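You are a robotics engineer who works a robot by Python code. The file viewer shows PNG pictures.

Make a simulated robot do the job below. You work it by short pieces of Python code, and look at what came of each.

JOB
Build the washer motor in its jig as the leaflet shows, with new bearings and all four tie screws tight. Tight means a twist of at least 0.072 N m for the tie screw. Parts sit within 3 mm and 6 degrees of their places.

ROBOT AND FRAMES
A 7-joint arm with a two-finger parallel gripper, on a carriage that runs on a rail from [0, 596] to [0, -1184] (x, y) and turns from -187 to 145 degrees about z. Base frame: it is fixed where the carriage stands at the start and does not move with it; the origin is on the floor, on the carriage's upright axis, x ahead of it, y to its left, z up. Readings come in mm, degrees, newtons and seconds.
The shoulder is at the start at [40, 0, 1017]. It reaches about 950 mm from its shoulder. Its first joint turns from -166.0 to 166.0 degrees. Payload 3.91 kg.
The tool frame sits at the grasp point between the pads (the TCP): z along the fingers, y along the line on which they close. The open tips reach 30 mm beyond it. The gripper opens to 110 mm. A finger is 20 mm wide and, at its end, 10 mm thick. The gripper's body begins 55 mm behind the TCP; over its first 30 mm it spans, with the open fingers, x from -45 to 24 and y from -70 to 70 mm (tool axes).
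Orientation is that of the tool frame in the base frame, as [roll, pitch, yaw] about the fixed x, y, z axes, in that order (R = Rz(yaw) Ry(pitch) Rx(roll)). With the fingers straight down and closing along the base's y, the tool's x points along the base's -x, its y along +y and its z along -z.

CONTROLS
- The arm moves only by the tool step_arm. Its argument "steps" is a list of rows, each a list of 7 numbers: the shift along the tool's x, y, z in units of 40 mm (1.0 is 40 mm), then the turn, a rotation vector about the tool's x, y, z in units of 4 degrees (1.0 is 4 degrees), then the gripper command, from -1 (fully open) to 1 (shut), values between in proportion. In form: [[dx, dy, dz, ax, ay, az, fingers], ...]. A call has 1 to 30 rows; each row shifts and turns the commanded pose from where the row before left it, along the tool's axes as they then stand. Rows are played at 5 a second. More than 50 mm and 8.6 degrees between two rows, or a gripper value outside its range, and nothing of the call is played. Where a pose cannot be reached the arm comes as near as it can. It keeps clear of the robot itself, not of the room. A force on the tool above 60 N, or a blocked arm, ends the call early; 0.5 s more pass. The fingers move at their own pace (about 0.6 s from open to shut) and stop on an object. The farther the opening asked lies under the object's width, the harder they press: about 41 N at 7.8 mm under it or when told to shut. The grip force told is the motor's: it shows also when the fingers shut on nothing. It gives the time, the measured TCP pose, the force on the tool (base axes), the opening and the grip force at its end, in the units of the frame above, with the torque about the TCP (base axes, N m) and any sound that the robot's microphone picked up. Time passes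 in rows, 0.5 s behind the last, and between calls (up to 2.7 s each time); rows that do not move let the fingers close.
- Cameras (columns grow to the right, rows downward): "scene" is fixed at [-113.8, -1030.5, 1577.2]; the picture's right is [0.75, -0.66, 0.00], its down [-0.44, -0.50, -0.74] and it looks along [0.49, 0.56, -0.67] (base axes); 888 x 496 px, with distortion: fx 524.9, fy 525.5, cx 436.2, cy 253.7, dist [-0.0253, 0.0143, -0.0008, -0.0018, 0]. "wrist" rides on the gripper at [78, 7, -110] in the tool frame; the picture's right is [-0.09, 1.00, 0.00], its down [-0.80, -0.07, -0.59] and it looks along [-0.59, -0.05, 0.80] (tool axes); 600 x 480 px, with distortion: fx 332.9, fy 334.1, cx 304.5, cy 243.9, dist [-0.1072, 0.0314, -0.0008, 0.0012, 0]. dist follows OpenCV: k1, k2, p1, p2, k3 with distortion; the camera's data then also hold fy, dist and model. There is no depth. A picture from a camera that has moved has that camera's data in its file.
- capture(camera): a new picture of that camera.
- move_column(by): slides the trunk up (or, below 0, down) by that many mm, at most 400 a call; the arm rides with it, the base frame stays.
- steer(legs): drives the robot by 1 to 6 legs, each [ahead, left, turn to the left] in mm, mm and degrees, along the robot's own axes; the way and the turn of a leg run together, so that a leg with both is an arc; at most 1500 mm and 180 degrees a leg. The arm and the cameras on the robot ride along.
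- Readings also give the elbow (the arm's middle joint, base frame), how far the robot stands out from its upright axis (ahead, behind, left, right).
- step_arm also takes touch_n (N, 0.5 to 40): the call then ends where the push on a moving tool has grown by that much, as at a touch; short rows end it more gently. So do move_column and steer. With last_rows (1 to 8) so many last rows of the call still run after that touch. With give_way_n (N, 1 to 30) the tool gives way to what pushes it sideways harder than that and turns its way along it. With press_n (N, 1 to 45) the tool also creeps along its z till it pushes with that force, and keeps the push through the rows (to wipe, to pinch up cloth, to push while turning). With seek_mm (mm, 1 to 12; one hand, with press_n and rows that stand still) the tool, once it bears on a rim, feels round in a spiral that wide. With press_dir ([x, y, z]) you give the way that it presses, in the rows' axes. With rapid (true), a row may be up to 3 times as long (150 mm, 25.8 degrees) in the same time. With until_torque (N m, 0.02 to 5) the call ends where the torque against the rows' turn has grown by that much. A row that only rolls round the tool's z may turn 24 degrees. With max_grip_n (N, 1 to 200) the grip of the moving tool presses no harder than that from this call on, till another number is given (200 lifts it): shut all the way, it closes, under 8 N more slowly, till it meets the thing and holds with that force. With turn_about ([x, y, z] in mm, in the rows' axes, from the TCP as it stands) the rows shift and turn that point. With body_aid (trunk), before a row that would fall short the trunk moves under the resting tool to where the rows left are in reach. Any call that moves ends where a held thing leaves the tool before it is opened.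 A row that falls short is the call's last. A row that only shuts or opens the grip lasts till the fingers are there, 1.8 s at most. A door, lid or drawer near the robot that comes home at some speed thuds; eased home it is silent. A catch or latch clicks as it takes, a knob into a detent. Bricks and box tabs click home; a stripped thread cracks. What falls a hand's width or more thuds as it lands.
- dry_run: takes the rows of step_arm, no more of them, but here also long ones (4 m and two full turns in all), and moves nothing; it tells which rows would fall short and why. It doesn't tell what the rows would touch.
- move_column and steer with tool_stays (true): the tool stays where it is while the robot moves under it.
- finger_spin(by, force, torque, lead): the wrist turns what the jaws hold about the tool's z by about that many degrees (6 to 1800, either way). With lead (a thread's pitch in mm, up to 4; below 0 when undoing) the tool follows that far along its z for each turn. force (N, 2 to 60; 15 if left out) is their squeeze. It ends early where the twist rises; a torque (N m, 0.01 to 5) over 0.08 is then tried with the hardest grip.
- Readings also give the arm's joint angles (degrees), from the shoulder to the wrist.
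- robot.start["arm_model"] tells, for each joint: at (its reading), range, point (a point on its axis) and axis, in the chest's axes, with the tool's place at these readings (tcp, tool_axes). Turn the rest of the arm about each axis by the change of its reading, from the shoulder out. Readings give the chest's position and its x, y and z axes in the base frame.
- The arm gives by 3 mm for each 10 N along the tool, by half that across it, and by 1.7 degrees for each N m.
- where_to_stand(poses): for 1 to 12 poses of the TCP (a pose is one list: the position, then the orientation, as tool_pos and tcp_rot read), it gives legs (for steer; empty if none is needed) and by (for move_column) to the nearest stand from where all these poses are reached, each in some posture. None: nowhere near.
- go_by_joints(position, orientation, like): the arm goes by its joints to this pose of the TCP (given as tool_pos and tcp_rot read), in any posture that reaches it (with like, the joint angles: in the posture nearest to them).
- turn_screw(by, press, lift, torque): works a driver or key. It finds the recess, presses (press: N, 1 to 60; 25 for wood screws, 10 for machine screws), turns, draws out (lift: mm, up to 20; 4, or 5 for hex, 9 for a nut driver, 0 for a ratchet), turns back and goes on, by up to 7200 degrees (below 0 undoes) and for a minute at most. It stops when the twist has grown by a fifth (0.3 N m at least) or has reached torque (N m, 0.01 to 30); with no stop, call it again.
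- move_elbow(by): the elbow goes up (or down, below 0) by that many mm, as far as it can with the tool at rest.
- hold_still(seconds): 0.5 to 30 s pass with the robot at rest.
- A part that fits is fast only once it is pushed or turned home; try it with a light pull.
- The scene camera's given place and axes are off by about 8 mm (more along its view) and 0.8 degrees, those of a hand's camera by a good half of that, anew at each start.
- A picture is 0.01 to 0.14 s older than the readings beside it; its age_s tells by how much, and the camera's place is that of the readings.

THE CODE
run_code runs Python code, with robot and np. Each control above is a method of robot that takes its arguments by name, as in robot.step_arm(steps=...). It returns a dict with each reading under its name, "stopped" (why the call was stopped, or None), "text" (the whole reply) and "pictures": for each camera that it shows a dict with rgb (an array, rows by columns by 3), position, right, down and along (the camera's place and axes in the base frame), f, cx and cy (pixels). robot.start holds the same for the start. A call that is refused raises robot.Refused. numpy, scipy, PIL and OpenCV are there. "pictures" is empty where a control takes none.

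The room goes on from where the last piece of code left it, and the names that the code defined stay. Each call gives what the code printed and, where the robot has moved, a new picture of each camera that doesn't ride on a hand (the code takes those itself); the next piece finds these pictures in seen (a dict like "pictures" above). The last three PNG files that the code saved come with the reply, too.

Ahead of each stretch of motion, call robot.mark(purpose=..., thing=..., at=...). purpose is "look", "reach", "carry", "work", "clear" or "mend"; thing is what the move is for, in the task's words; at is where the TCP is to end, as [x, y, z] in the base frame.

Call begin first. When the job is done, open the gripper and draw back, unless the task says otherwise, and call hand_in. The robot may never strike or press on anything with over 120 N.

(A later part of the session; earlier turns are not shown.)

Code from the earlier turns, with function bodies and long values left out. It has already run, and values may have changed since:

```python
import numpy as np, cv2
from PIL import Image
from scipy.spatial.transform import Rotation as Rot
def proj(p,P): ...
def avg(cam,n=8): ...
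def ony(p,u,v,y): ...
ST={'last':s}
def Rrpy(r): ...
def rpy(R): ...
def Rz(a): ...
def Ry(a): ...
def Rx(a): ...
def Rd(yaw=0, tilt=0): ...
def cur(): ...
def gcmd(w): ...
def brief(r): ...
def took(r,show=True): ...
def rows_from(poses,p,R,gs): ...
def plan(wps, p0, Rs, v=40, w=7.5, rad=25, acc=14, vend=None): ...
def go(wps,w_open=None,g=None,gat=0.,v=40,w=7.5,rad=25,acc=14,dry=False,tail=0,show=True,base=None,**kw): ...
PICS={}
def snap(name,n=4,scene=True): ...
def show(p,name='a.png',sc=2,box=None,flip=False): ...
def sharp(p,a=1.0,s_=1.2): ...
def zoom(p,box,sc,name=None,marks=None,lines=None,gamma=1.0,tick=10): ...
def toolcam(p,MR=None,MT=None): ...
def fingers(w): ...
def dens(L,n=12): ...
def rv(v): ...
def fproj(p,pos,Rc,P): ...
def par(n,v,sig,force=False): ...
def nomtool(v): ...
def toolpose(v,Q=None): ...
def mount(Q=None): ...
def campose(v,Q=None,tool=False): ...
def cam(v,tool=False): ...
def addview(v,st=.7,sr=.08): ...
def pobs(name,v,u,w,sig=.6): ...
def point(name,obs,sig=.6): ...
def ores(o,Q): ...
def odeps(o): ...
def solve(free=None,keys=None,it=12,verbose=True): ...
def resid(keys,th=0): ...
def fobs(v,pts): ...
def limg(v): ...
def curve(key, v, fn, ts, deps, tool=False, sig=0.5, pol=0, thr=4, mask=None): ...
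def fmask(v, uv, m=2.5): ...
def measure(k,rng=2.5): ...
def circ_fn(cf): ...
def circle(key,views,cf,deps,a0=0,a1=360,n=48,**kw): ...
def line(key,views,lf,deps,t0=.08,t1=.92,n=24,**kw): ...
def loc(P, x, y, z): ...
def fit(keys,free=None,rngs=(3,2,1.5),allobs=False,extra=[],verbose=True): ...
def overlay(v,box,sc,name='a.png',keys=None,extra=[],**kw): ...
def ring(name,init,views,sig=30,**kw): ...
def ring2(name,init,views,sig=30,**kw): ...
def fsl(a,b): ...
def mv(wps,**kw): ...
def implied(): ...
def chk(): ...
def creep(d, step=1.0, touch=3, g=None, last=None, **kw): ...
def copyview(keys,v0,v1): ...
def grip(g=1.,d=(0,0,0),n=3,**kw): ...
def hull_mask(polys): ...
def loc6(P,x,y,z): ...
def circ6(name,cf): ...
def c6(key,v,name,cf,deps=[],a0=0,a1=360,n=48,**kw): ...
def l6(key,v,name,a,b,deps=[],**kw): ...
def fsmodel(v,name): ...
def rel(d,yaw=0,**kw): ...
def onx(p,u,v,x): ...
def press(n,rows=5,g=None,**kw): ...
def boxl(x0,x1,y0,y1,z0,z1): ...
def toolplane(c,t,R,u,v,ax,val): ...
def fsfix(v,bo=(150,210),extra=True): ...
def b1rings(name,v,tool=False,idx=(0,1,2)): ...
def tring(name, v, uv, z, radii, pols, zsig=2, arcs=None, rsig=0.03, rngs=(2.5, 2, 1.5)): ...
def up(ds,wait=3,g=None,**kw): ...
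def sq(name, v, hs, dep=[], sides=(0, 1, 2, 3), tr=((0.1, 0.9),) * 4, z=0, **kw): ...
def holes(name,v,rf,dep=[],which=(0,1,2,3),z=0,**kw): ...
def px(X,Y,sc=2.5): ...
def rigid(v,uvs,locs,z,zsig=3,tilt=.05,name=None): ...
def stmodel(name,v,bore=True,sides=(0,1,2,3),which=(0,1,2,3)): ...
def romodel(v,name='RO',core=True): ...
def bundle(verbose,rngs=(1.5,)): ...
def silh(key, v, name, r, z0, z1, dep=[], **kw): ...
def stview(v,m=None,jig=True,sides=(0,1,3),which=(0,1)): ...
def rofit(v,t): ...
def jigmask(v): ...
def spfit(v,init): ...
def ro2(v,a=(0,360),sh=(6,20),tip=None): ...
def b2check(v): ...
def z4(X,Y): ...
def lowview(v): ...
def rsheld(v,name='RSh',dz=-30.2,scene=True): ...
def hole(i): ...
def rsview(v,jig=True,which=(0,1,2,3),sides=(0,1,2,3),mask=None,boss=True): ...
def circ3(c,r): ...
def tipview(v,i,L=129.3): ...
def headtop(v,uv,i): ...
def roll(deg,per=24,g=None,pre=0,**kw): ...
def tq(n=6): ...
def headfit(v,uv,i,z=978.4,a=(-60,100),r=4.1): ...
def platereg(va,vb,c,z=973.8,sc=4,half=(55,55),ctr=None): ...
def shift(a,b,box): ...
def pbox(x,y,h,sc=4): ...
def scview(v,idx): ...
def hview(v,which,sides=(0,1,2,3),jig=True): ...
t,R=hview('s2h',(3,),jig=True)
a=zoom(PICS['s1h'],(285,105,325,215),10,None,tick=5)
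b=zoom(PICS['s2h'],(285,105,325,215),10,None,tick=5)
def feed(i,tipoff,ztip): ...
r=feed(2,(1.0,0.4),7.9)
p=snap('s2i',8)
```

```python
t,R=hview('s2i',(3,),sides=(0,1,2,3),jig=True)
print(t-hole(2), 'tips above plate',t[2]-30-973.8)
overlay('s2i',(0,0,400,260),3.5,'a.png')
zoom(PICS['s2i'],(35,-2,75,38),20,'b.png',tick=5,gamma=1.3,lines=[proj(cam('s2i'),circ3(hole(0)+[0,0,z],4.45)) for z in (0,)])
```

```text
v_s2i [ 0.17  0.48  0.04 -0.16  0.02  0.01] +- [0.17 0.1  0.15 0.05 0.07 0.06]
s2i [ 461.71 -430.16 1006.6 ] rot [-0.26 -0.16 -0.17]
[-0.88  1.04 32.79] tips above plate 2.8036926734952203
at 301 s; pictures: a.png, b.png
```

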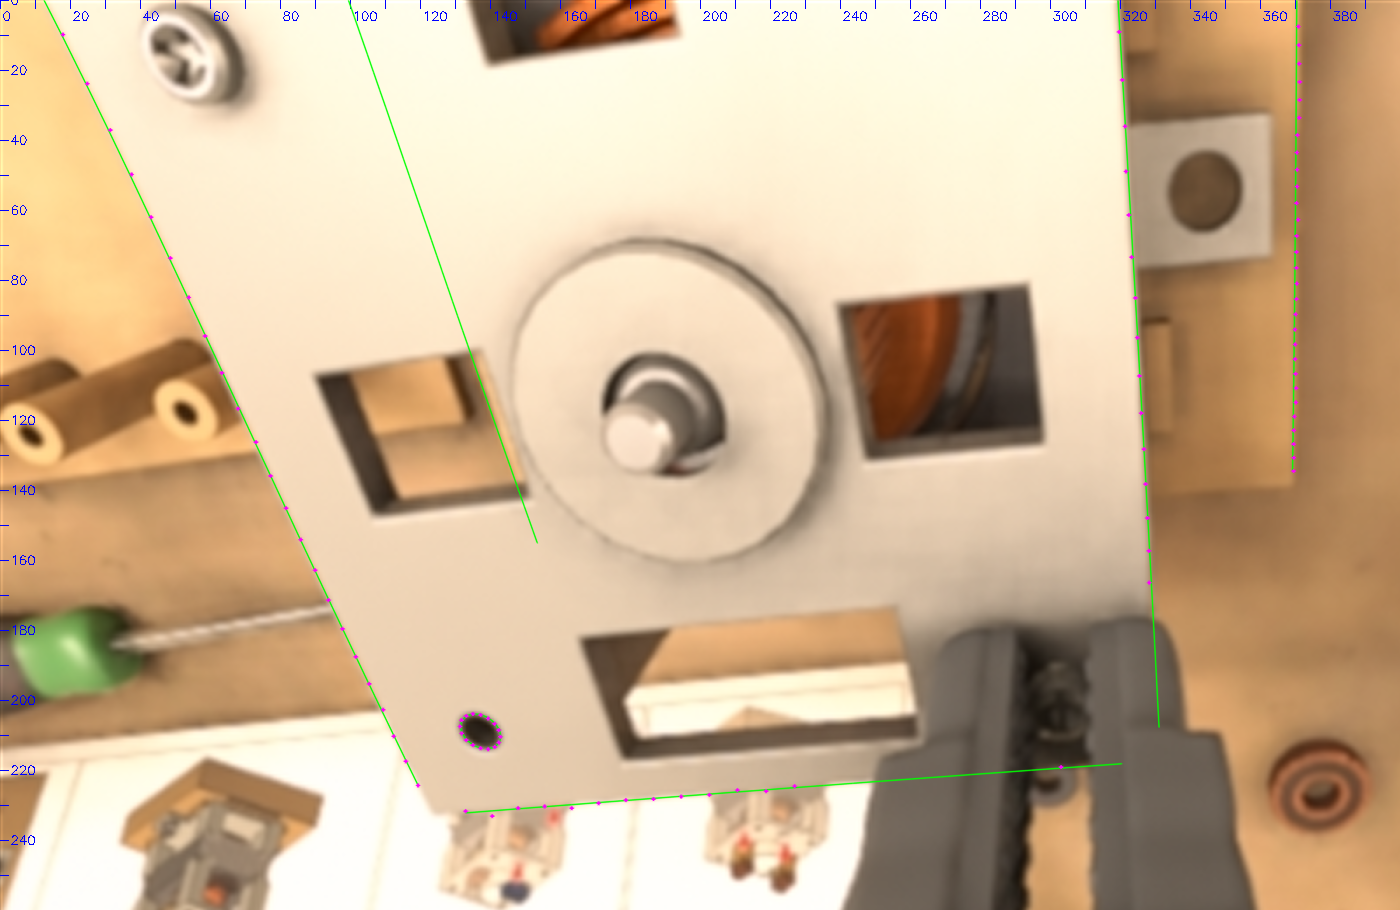

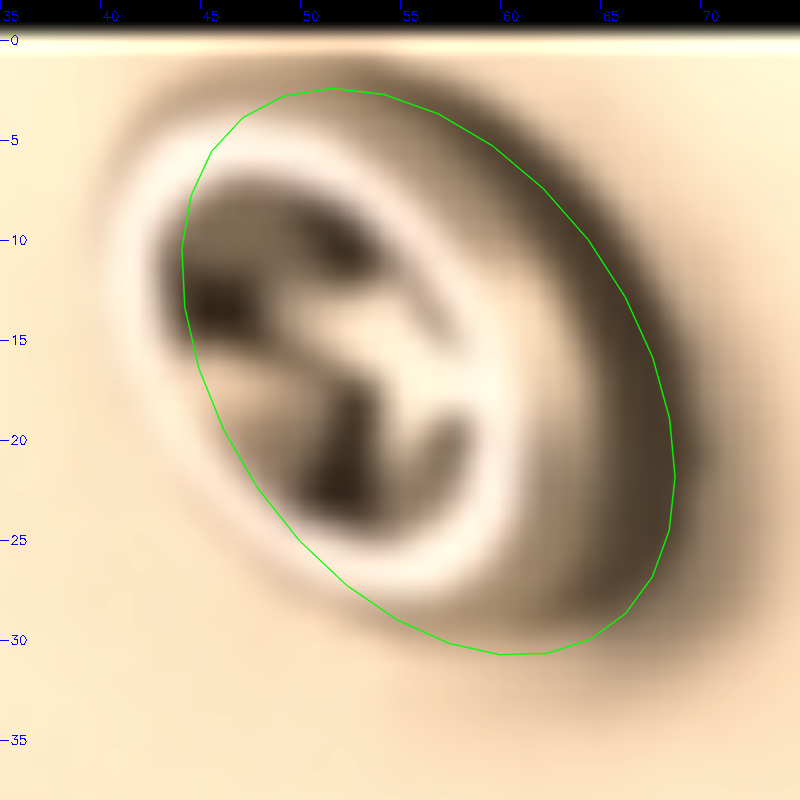

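```python
GO=gcmd(15.5)
def fwd(deg,dz=0.,dxy=(0,0),shut=0):
    p,R=ST['cmd'];n=int(np.ceil(abs(deg)/24-1e-6));rows=[[0,0,0,0,0,0,1.0]]*shut
    d=np.array([dxy[0],dxy[1],-dz])/n
    for i in range(n):
        rows.append([*map(float,R.T@d/40),0,0,deg/n/4,1.0]);R=R@Rz(deg/n);p=p+d
    r=took(robot.step_arm(steps=rows),False);ST['g']=1.0;ST['cmd']=(p,R)
    print('fwd',deg,'t',r['time'],'pos',r['tool_pos'],'F',r['wrist_force'],'Tz',r['ft_torque'][2],'w',r['grip_width'],'q7',r['joint angles'][6],r['stopped'] or '',[l for l in r['text'].split('\n') if 'sound' in l or 'heard' in l or 'short' in l]);return r
def back(deg,dz=0.,dxy=(0,0)):
    p,R=ST['cmd'];n=int(np.ceil(abs(deg)/24-1e-6));rows=[[0,0,0,0,0,0,GO]]*2
    d=np.array([dxy[0],dxy[1],-dz])/n
    for i in range(n):
        rows.append([*map(float,R.T@d/40),0,0,-deg/n/4,GO]);R=R@Rz(-deg/n);p=p+d
    r=took(robot.step_arm(steps=rows),False);ST['g']=GO;ST['cmd']=(p,R)
    print('back',deg,'t',r['time'],'pos',r['tool_pos'],'F',r['wrist_force'],'w',r['grip_width'],'q7',r['joint angles'][6],r['stopped'] or '');return r
ST['cmd']=toolpose('s2i');q7=ST['last']['joint angles'][6];print(ST['last']['joint angles'])
robot.mark(purpose='work',thing='tie screw 2',at=[462.6,-431.2,1004.3])
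r=fwd(156-q7,dz=0.9,dxy=(0.6,-0.7))
r=back(312)
r=fwd(312,dz=0.7,shut=2)
```

```text
[9.2, 10.3, 9.9, 114.9, -2.4, 54.8, 2.4]
fwd 153.6 t 302.7 pos [462.9, -431.8, 1005.0] F [2.0, 2.7, -2.2] Tz -0.01 w 7.6 q7 152.0  []
back 312 t 306.6 pos [461.3, -433.3, 1007.0] F [-0.2, 0.5, 0.0] w 15.6 q7 -153.3 
fwd 312 t 310.2 pos [461.5, -431.7, 1005.4] F [0.2, -0.1, 3.1] Tz 0.01 w 7.8 q7 151.0  []
at 310 s; pictures: scene
```

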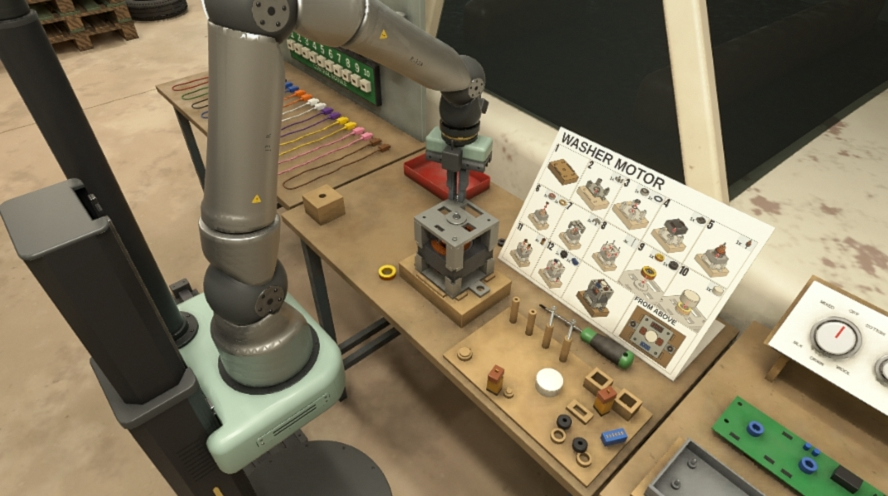

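```python
for dz in (0.6,0.1,0.0):
    r=back(312)
    r=fwd(312,dz=dz,shut=2)
print(ST['cmd'][0])
p=snap('s2j',8,scene=False);show(p,'a.png',2)
```

```text
back 312 t 314.0 pos [461.7, -431.6, 1005.1] F [-0.2, 0.1, -0.3] w 15.6 q7 -152.2 
fwd 312 t 317.7 pos [462.1, -432.0, 1005.0] F [0.4, -0.1, 0.1] Tz 0.03 w 7.4 q7 151.2  []
back 312 t 321.3 pos [461.8, -432.2, 1005.3] F [-0.4, 0.1, -0.3] w 15.8 q7 -152.3 
fwd 312 t 325.4 pos [461.8, -432.3, 1004.7] F [-1.2, 0.0, 0.2] Tz -0.04 w 7.6 q7 151.0  []
back 312 t 329.7 pos [462.2, -432.1, 1005.3] F [0.0, 0.0, -0.1] w 15.6 q7 -152.6 
fwd 312 t 333.4 pos [462.2, -432.1, 1004.6] F [2.1, 1.0, 0.2] Tz 0.02 w 7.6 q7 151.0  []
[ 462.31 -430.86 1004.3 ]
at 333 s; pictures: scene, a.png
```

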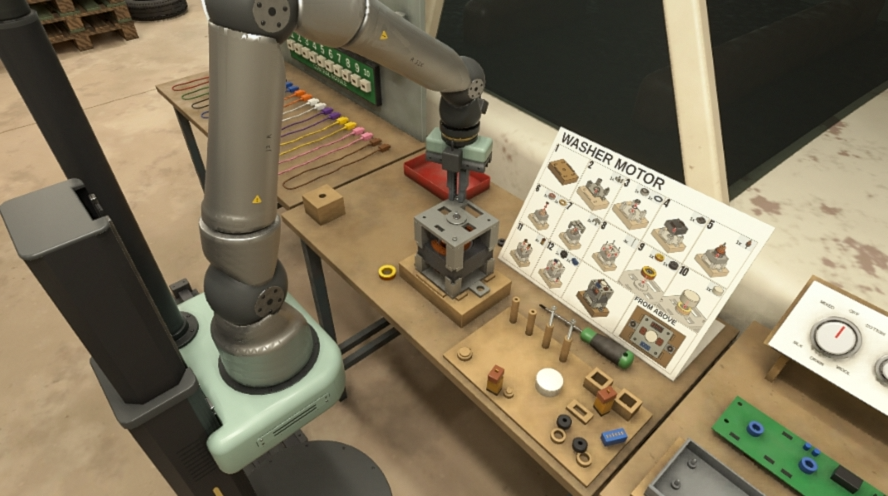

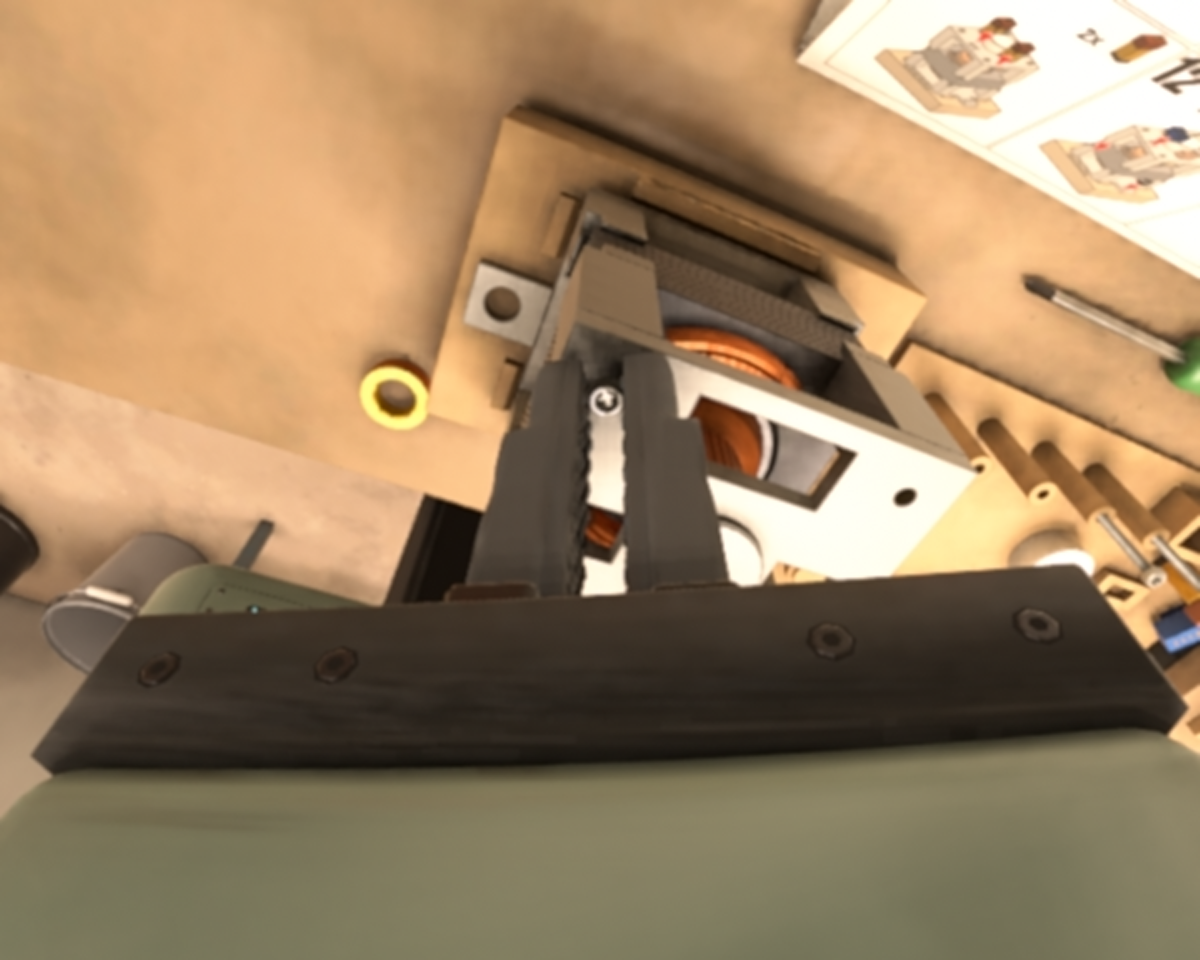

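```python
t,R=hview('s2j',(3,),sides=(0,1,2,3),jig=False);print(t-hole(2))
r=back(312)
r=fwd(72,shut=2)
for i in range(5): r=fwd(48)
p=snap('s2k',8,scene=False)
a=zoom(PICS['s2j'],(288,186,318,216),22,None,tick=2,gamma=0.8);b=zoom(p,(288,186,318,216),22,None,tick=2,gamma=0.8)
Image.fromarray(np.hstack([a,b])).save('a.png')
```

```text
v_s2j [ 0.23  1.11 -0.58  0.01  0.   -0.01] +- [0.23 0.42 0.49 0.08 0.08 0.07]
s2j [ 461.6  -431.26 1002.96] rot [   0.37   -0.04 -153.6 ]
[-0.98 -0.07 29.14]
back 312 t 337.1 pos [461.8, -432.5, 1005.3] F [-0.5, -0.1, -0.2] w 15.7 q7 -152.7 
fwd 72 t 338.7 pos [462.3, -431.9, 1005.1] F [1.7, 1.7, 0.8] Tz 0.0 w 7.5 q7 -83.0  []
fwd 48 t 339.6 pos [462.5, -432.0, 1005.0] F [1.1, 1.5, 0.3] Tz 0.01 w 7.5 q7 -36.1  []
fwd 48 t 340.4 pos [462.3, -432.2, 1004.9] F [0.4, 1.6, -0.1] Tz 0.07 w 7.4 q7 10.8  []
fwd 48 t 341.3 pos [462.2, -432.2, 1004.9] F [1.7, 3.1, -0.3] Tz 0.09 w 7.5 q7 57.6  []
fwd 48 t 342.0 pos [462.3, -432.3, 1004.8] F [1.2, 0.2, 0.7] Tz 0.03 w 7.6 q7 104.2  []
fwd 48 t 342.8 pos [462.2, -432.3, 1004.9] F [0.4, 0.2, 0.2] Tz 0.01 w 7.4 q7 150.8  []
at 343 s; pictures: scene, a.png
```

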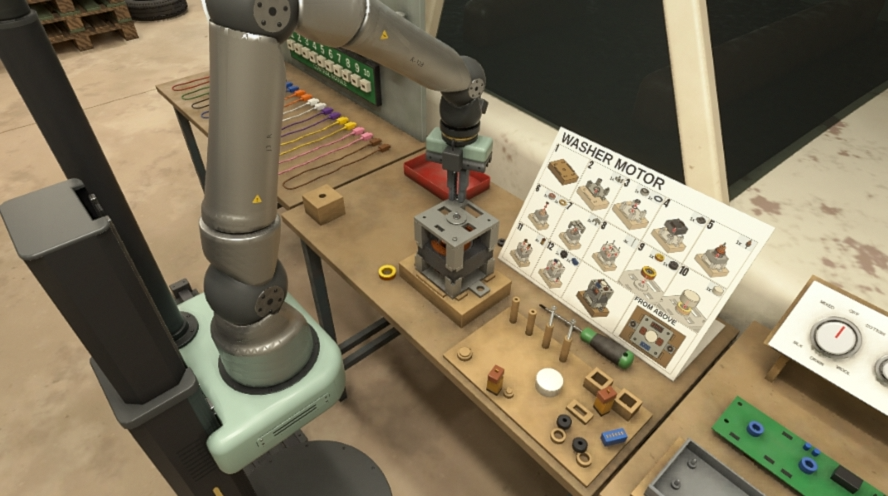

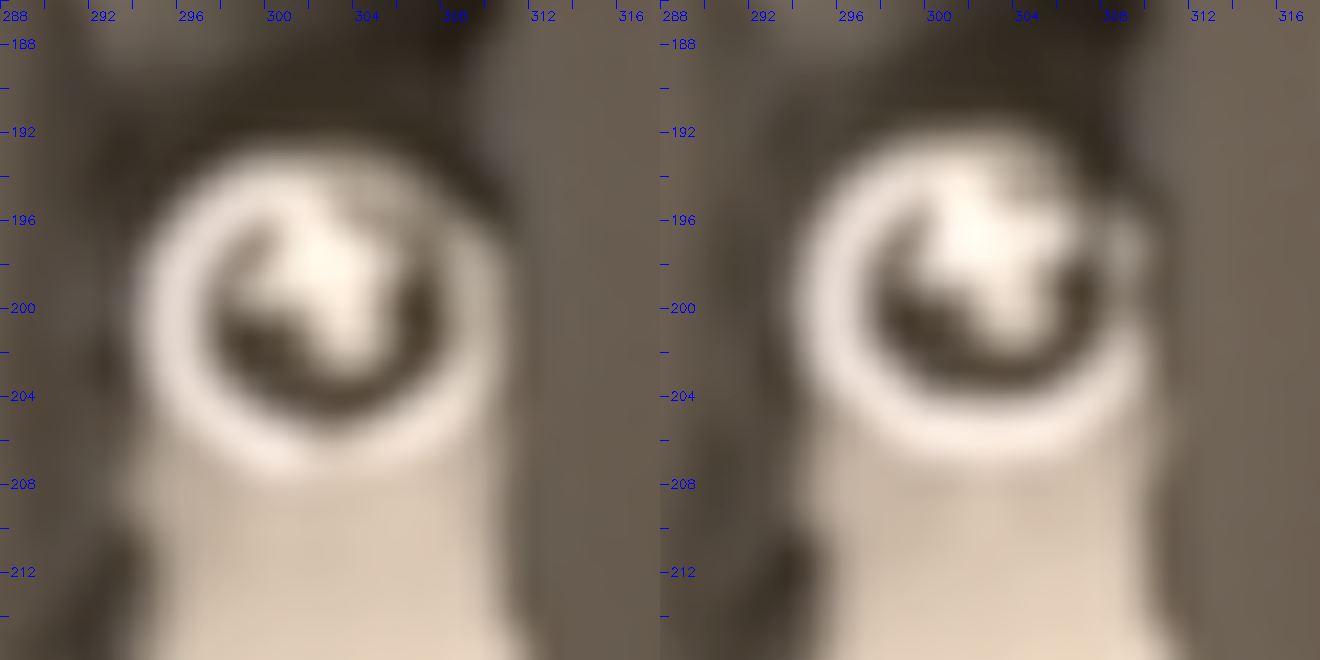

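```python
robot.mark(purpose='reach',thing='tie screw 3',at=[435.5,-703.8,937.6])
r=grip(gcmd(22),n=2)
p0,R0_=ST['cmd'];p0=np.array([461.7,-431.3,1004.4]);Rr=toolpose('s2j')[1];ST['cmd']=(p0,Rr)
wps=[(p0+[0,0,30],Rz(10)@Rr),(np.array([445,-620,1030.]),Rd(-30)),(np.array([435.5,-703.8,952.]),Rd(0))]
r=mv(wps,rad=20,w=8.4)
chk();p=snap('s3')
t,R=scview('s3',(2,3))
overlay('s3',(130,90,460,220),4,'a.png');show(p,'b.png',2)
```

```text
t 343.6 pos [462.2, -432.3, 1004.8] rot [-179.8, 0.0, 26.3] F [-0.1, 0.3, 0.5] T [0.0, -0.02, 0.02] w 22.1 gf 0.0 stop None
   > mean force: [-0.06, -0.17, 0.11]
   > joints allow a turn about the tool's z of: [20.0, -330.0]
t 348.3 pos [435.1, -705.2, 951.9] rot [-179.8, 0.1, 179.9] F [1.1, 0.1, -0.2] T [0.03, -0.04, 0.01] w 22.1 gf 0.0 stop None
   > joints allow a turn about the tool's z of: [260.0, -190.0]
  cmd [ 435.5 -703.8  952. ] pic-cmd [-1.46 -0.66  0.68] rot [ 0.02 -0.06  0.22] read-cmd [-0.4 -1.4 -0.1]
v_s3 [ 0.57  0.1   0.98  0.03 -0.01 -0.08] +- [0.14 0.11 0.21 0.06 0.07 0.05]
s3 [ 434.6  -704.36  953.65] [ 0.57  0.1   0.98  0.03 -0.01 -0.08] rot [ 0.05 -0.07  0.14]
at 348 s; pictures: scene, a.png, b.png
```

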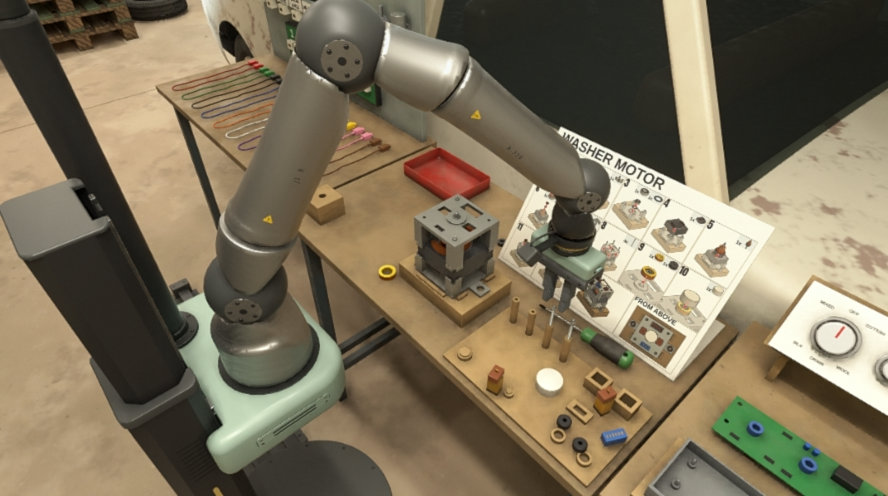

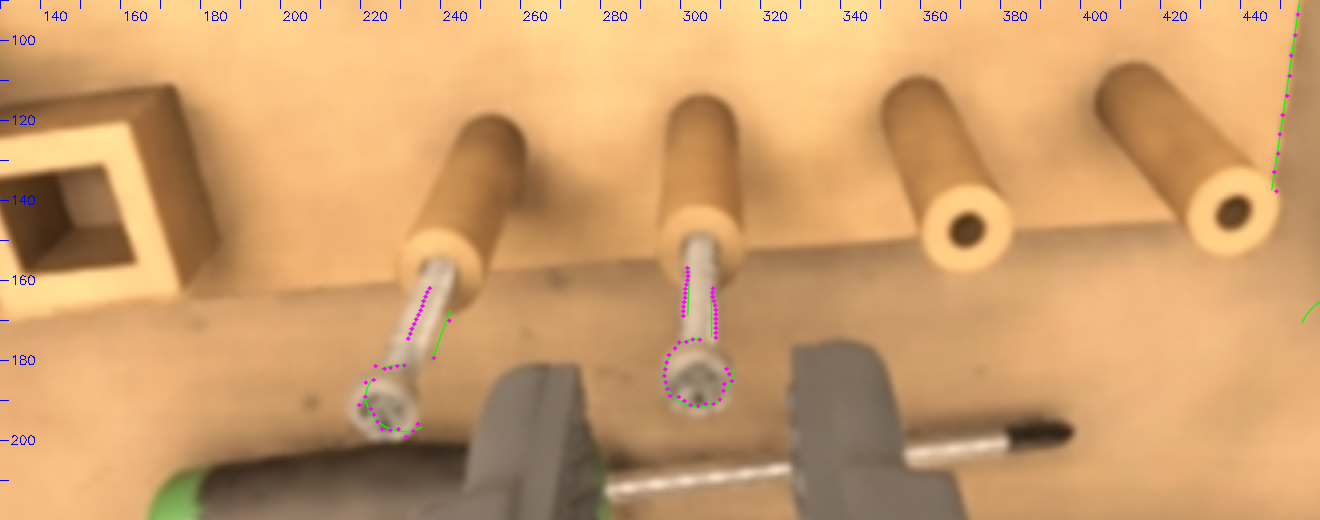

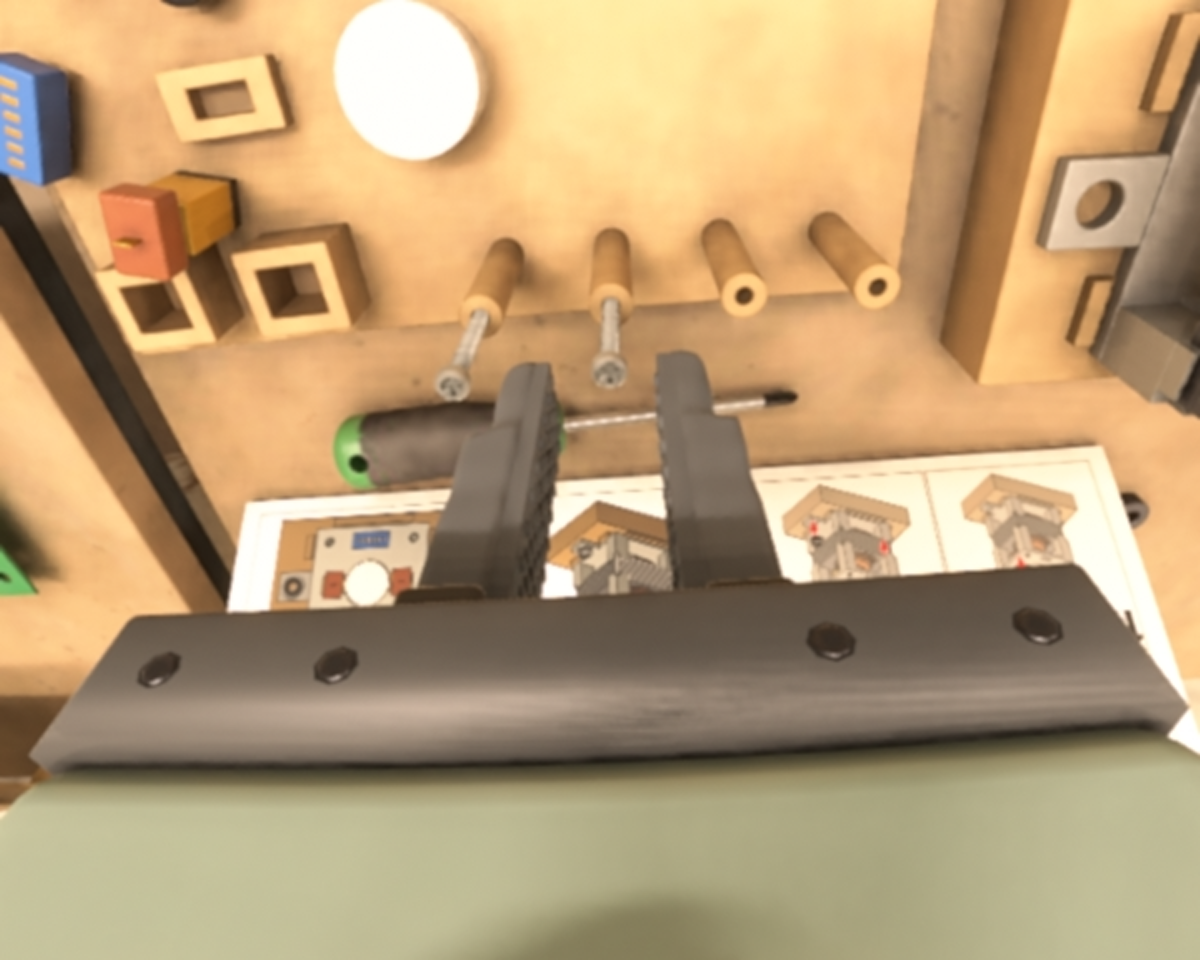

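```python
ST['cmd']=toolpose('s3')
r=mv([(np.array([435.1,-703.9,937.6]),Rd(0))],v=8)
r=grip(1.0,n=3)
p=snap('s3g',4,scene=False)
if 7<r['grip_width']<9 and abs(r['wrist_force'][2])<4:
    h=hole(1);print(h)
    robot.mark(purpose='carry',thing='tie screw 3',at=[h[0],h[1],1006.])
    r=mv([(np.array([435.1,-703.9,1030.]),Rd(0)),(np.array([428,-670,1135.]),Rd(0)),(np.array([h[0]+3,h[1]-15,1130.]),Rd(0)),(np.array([h[0],h[1],1112.]),Rd(0))],rad=25)
    chk();p=snap('s3h',8)
    t,R=hview('s3h',(3,),jig=True)
    print('tip',t+129.3*R[:,2]-hole(1))
    tipview('s3h',1)
    overlay('s3h',(130,0,400,260),4,'b.png')
```

```text
t 349.4 pos [435.3, -704.0, 936.1] rot [-179.8, -0.6, 179.9] F [-0.2, -0.3, -0.7] T [-0.03, 0.0, -0.03] w 22.1 gf 0.0 stop None
   > joints allow a turn about the tool's z of: [260.0, -190.0]
t 350.3 pos [435.8, -703.5, 936.2] rot [-179.8, -0.5, 179.9] F [0.0, -0.1, -0.4] T [-0.01, 0.01, 0.0] w 7.9 gf 40.7 stop None
   > mean force: [0.12, -0.11, 0.32]
   > joints allow a turn about the tool's z of: [260.0, -190.0]
[ 378.78 -431.08  973.8 ]
t 353.8 pos [381.5, -431.1, 1111.3] rot [-179.8, -0.5, 179.9] F [-0.4, 0.4, -0.8] T [0.01, 0.01, 0.02] w 7.9 gf 41.1 stop None
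   > joints allow a turn about the tool's z of: [180.0, -170.0]
  cmd [ 378.78 -431.08 1112.  ] pic-cmd [ 1.54  0.49 -2.  ] rot [-0.1   0.45 -0.07] read-cmd [ 2.72 -0.02 -0.7 ]
v_s3h [ 1.17  1.62 -0.04 -0.16 -0.02  0.06] +- [0.22 0.2  0.27 0.05 0.06 0.06]
s3h [ 381.49 -428.96 1109.96] rot [-0.26  0.44 -0.01]
tip [1.72 1.54 6.86]
at 354 s; pictures: scene, a.png, b.png
```

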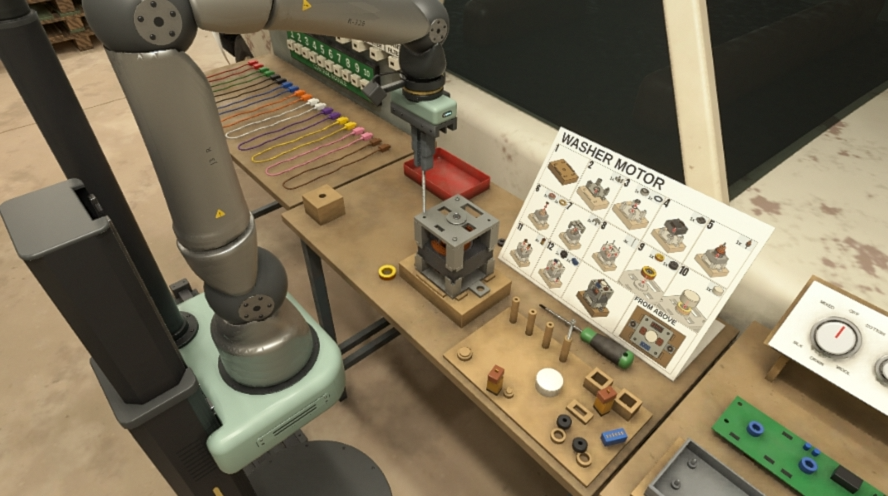

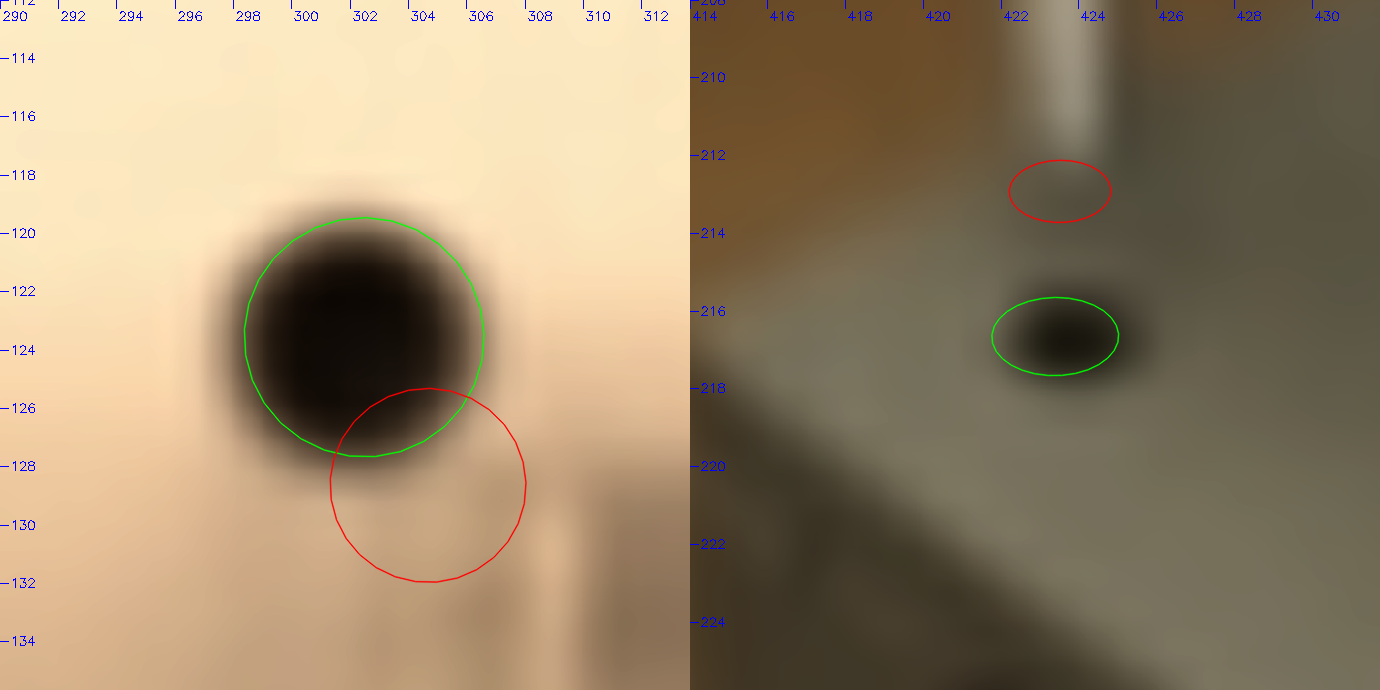

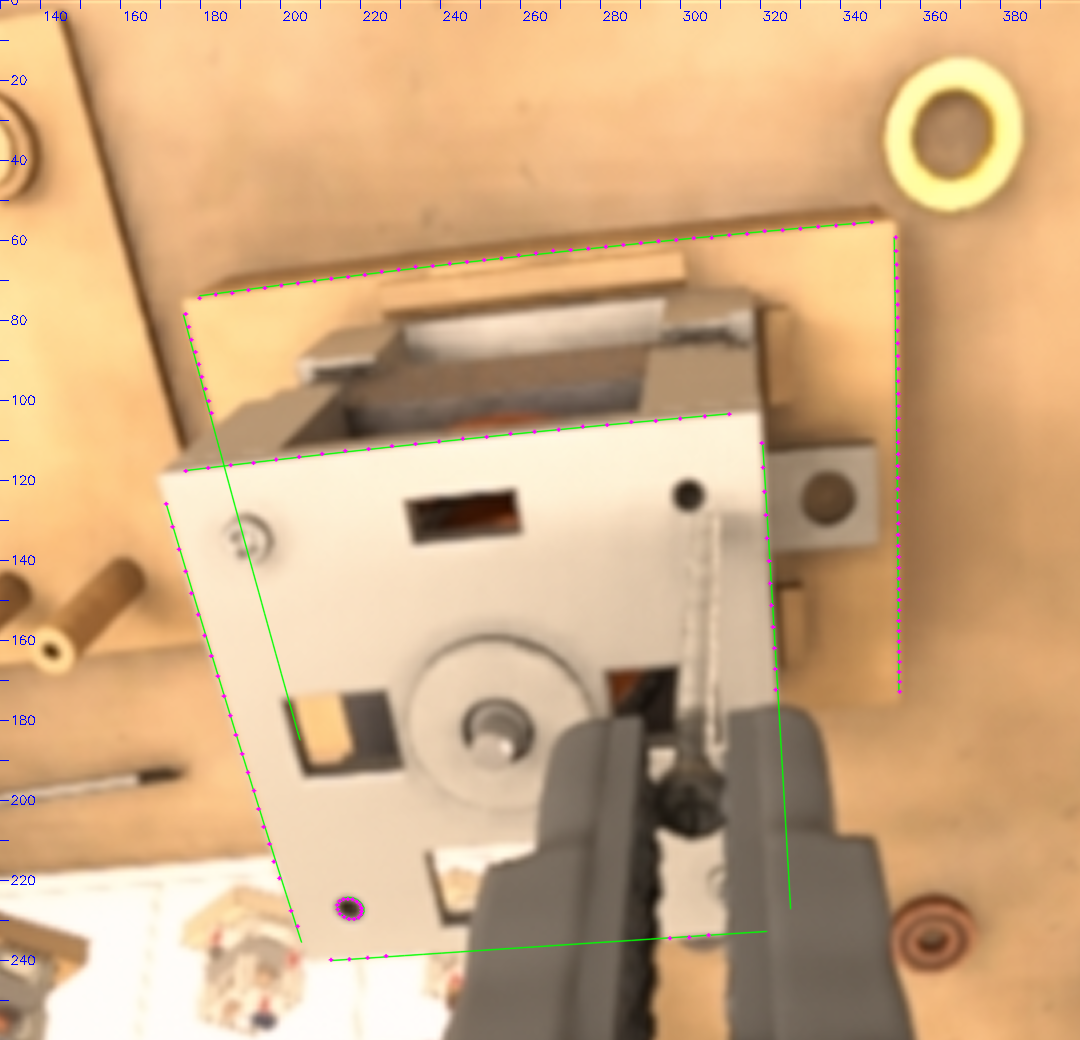

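```python
def shankview(vs):
    ims=[]
    for v in vs:
        z=zoom(PICS[v],(290,112,320,215),10,None,tick=5).astype(float)
        g=z.mean(2);lo,hi=np.percentile(g[200:600],[1,99]);z=np.clip((z-lo)/(hi-lo)*200+30,0,255).astype(np.uint8);ims.append(z)
    Image.fromarray(np.hstack(ims)).save('c.png')
shankview(['s1h','s2h','s3h'])
```

```text
at 354 s; pictures: c.png
```

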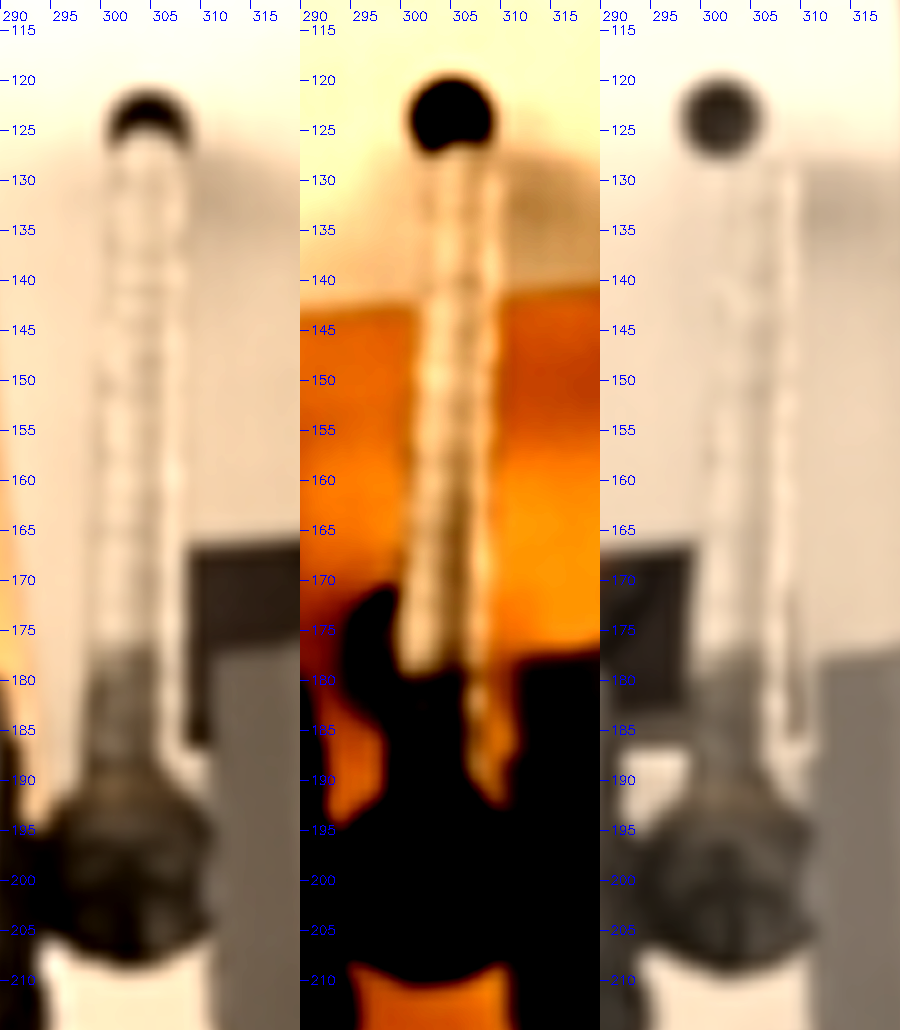

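```python
ST['cmd']=toolpose('s3h');h=hole(1)
r=mv([(np.array([h[0]-.1,h[1]-1.05,1106.3]),Rd(0))],v=6)
p=snap('s3h2',8)
t,R=hview('s3h2',(3,),jig=True)
print('tip',t+129.3*R[:,2]-hole(1)+[.1,1.05,0])
tipview('s3h2',1)
```

```text
t 354.4 pos [379.6, -433.7, 1108.8] rot [179.9, -0.1, 180.0] F [0.1, 0.1, 0.2] T [-0.04, 0.02, 0.02] w 7.9 gf 41.2 stop None
   > joints allow a turn about the tool's z of: [180.0, -170.0]
v_s3h2 [ 1.08  1.02  0.25 -0.19 -0.07  0.05] +- [0.22 0.2  0.27 0.06 0.06 0.06]
s3h2 [ 379.56 -432.17 1107.21] rot [0.16 0.14 0.01]
tip [0.56 0.33 4.11]
at 354 s; pictures: scene, a.png
```

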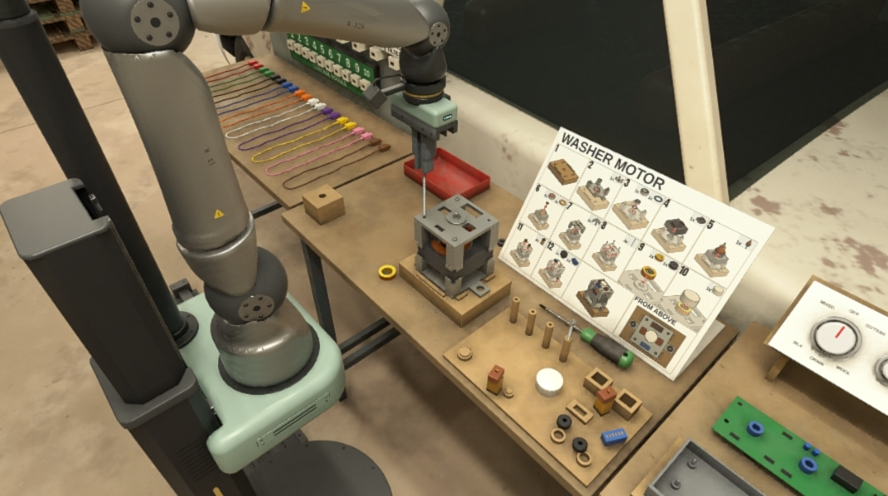

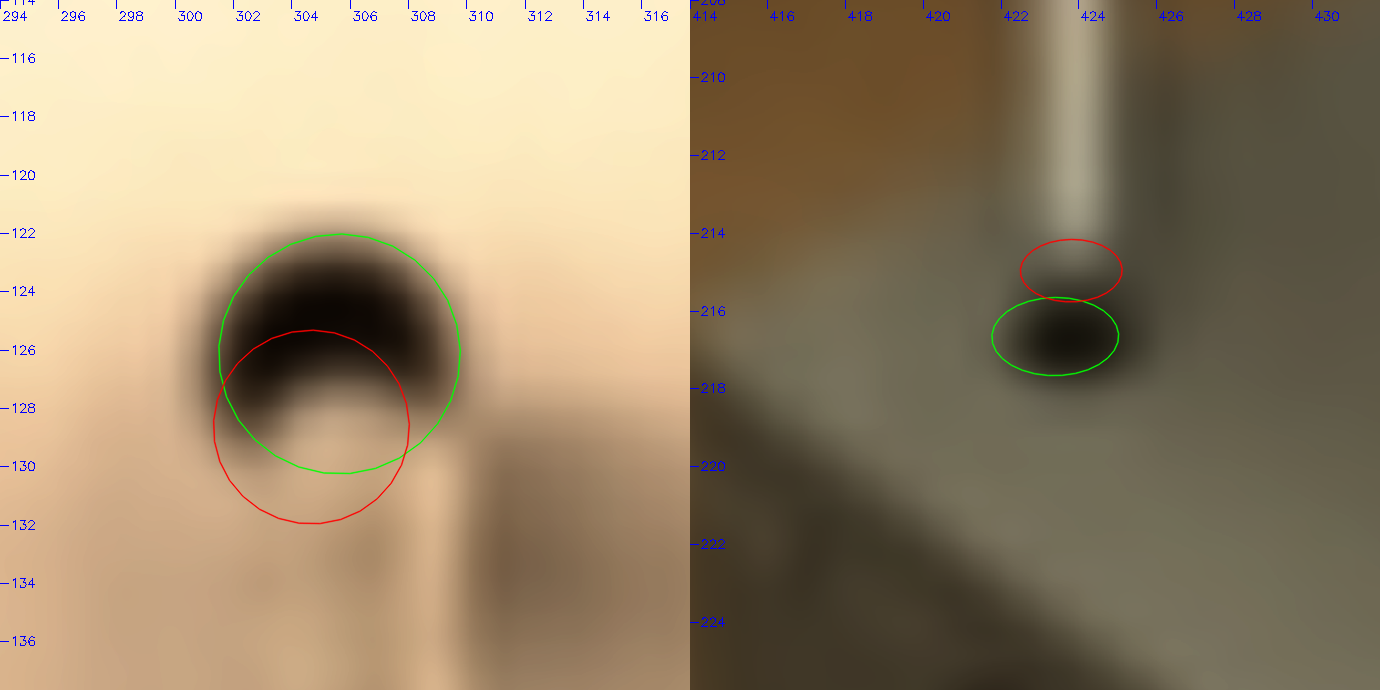

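```python
ST['cmd']=toolpose('s3h2')
r=feed(1,(1.4,0.3),4.1)
p=snap('s3i',8)
t,R=hview('s3i',(3,),jig=True)
print(t-hole(1), 'tips above plate',t[2]-30-973.8)
overlay('s3i',(0,0,500,300),2.5,'a.png')
```

```text
t 355.1 pos [376.0, -433.6, 1105.7] rot [179.9, -0.1, 180.0] F [-0.7, -0.3, 0.2] T [-0.01, 0.01, -0.03] w 7.9 gf 41.0 stop None
   > joints allow a turn about the tool's z of: [180.0, -170.0]
t 356.6 pos [377.7, -433.6, 1103.0] rot [179.9, -0.1, 180.0] F [0.4, -0.2, -0.1] T [0.02, 0.01, -0.02] w 7.9 gf 41.0 stop stopped in row 5: the force on the tool changed by as much as was asked; the commanded pose now lies on the row's line, as far along as the tool got
   > joints allow a turn about the tool's z of: [180.0, -170.0]
   > stopped in row 5: the force on the tool changed by as much as was asked; the commanded pose now lies on the row's line, as far along as the tool got
v_s3i [ 0.22  2.12 -0.68 -0.12 -0.02  0.04] +- [0.21 0.2  0.27 0.06 0.06 0.06]
s3i [ 377.28 -432.4  1101.75] rot [0.15 0.15 0.01]
[ -1.5   -1.32 127.94] tips above plate 97.94623200375077
at 357 s; pictures: scene, a.png
```

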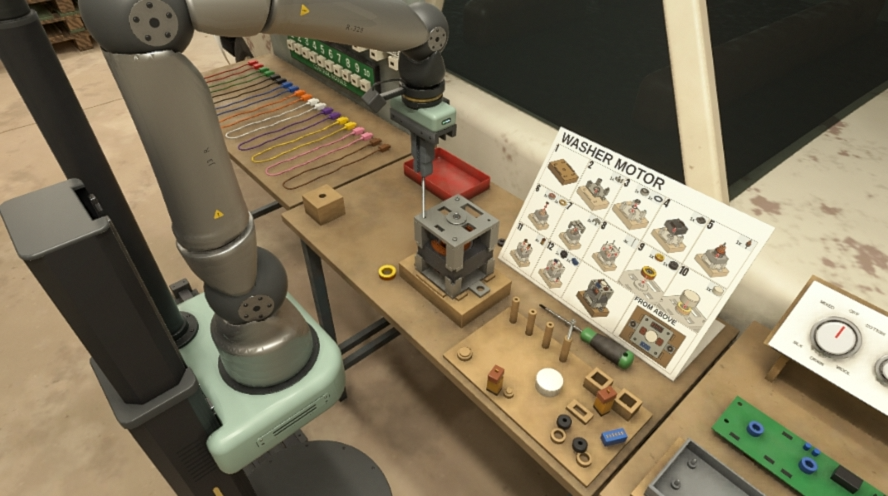

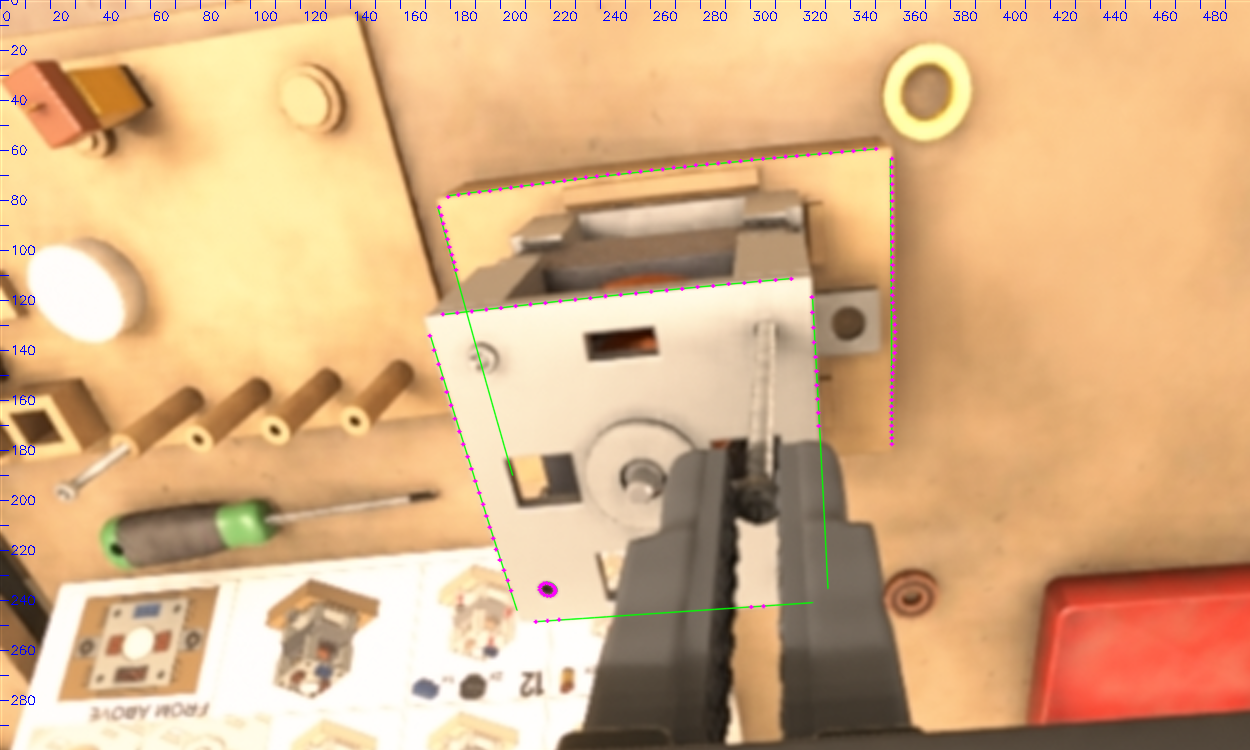

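```python
tipview('s3i',1)
shankview(['s3h2','s3i'])
```

```text
at 357 s; pictures: a.png, c.png
```

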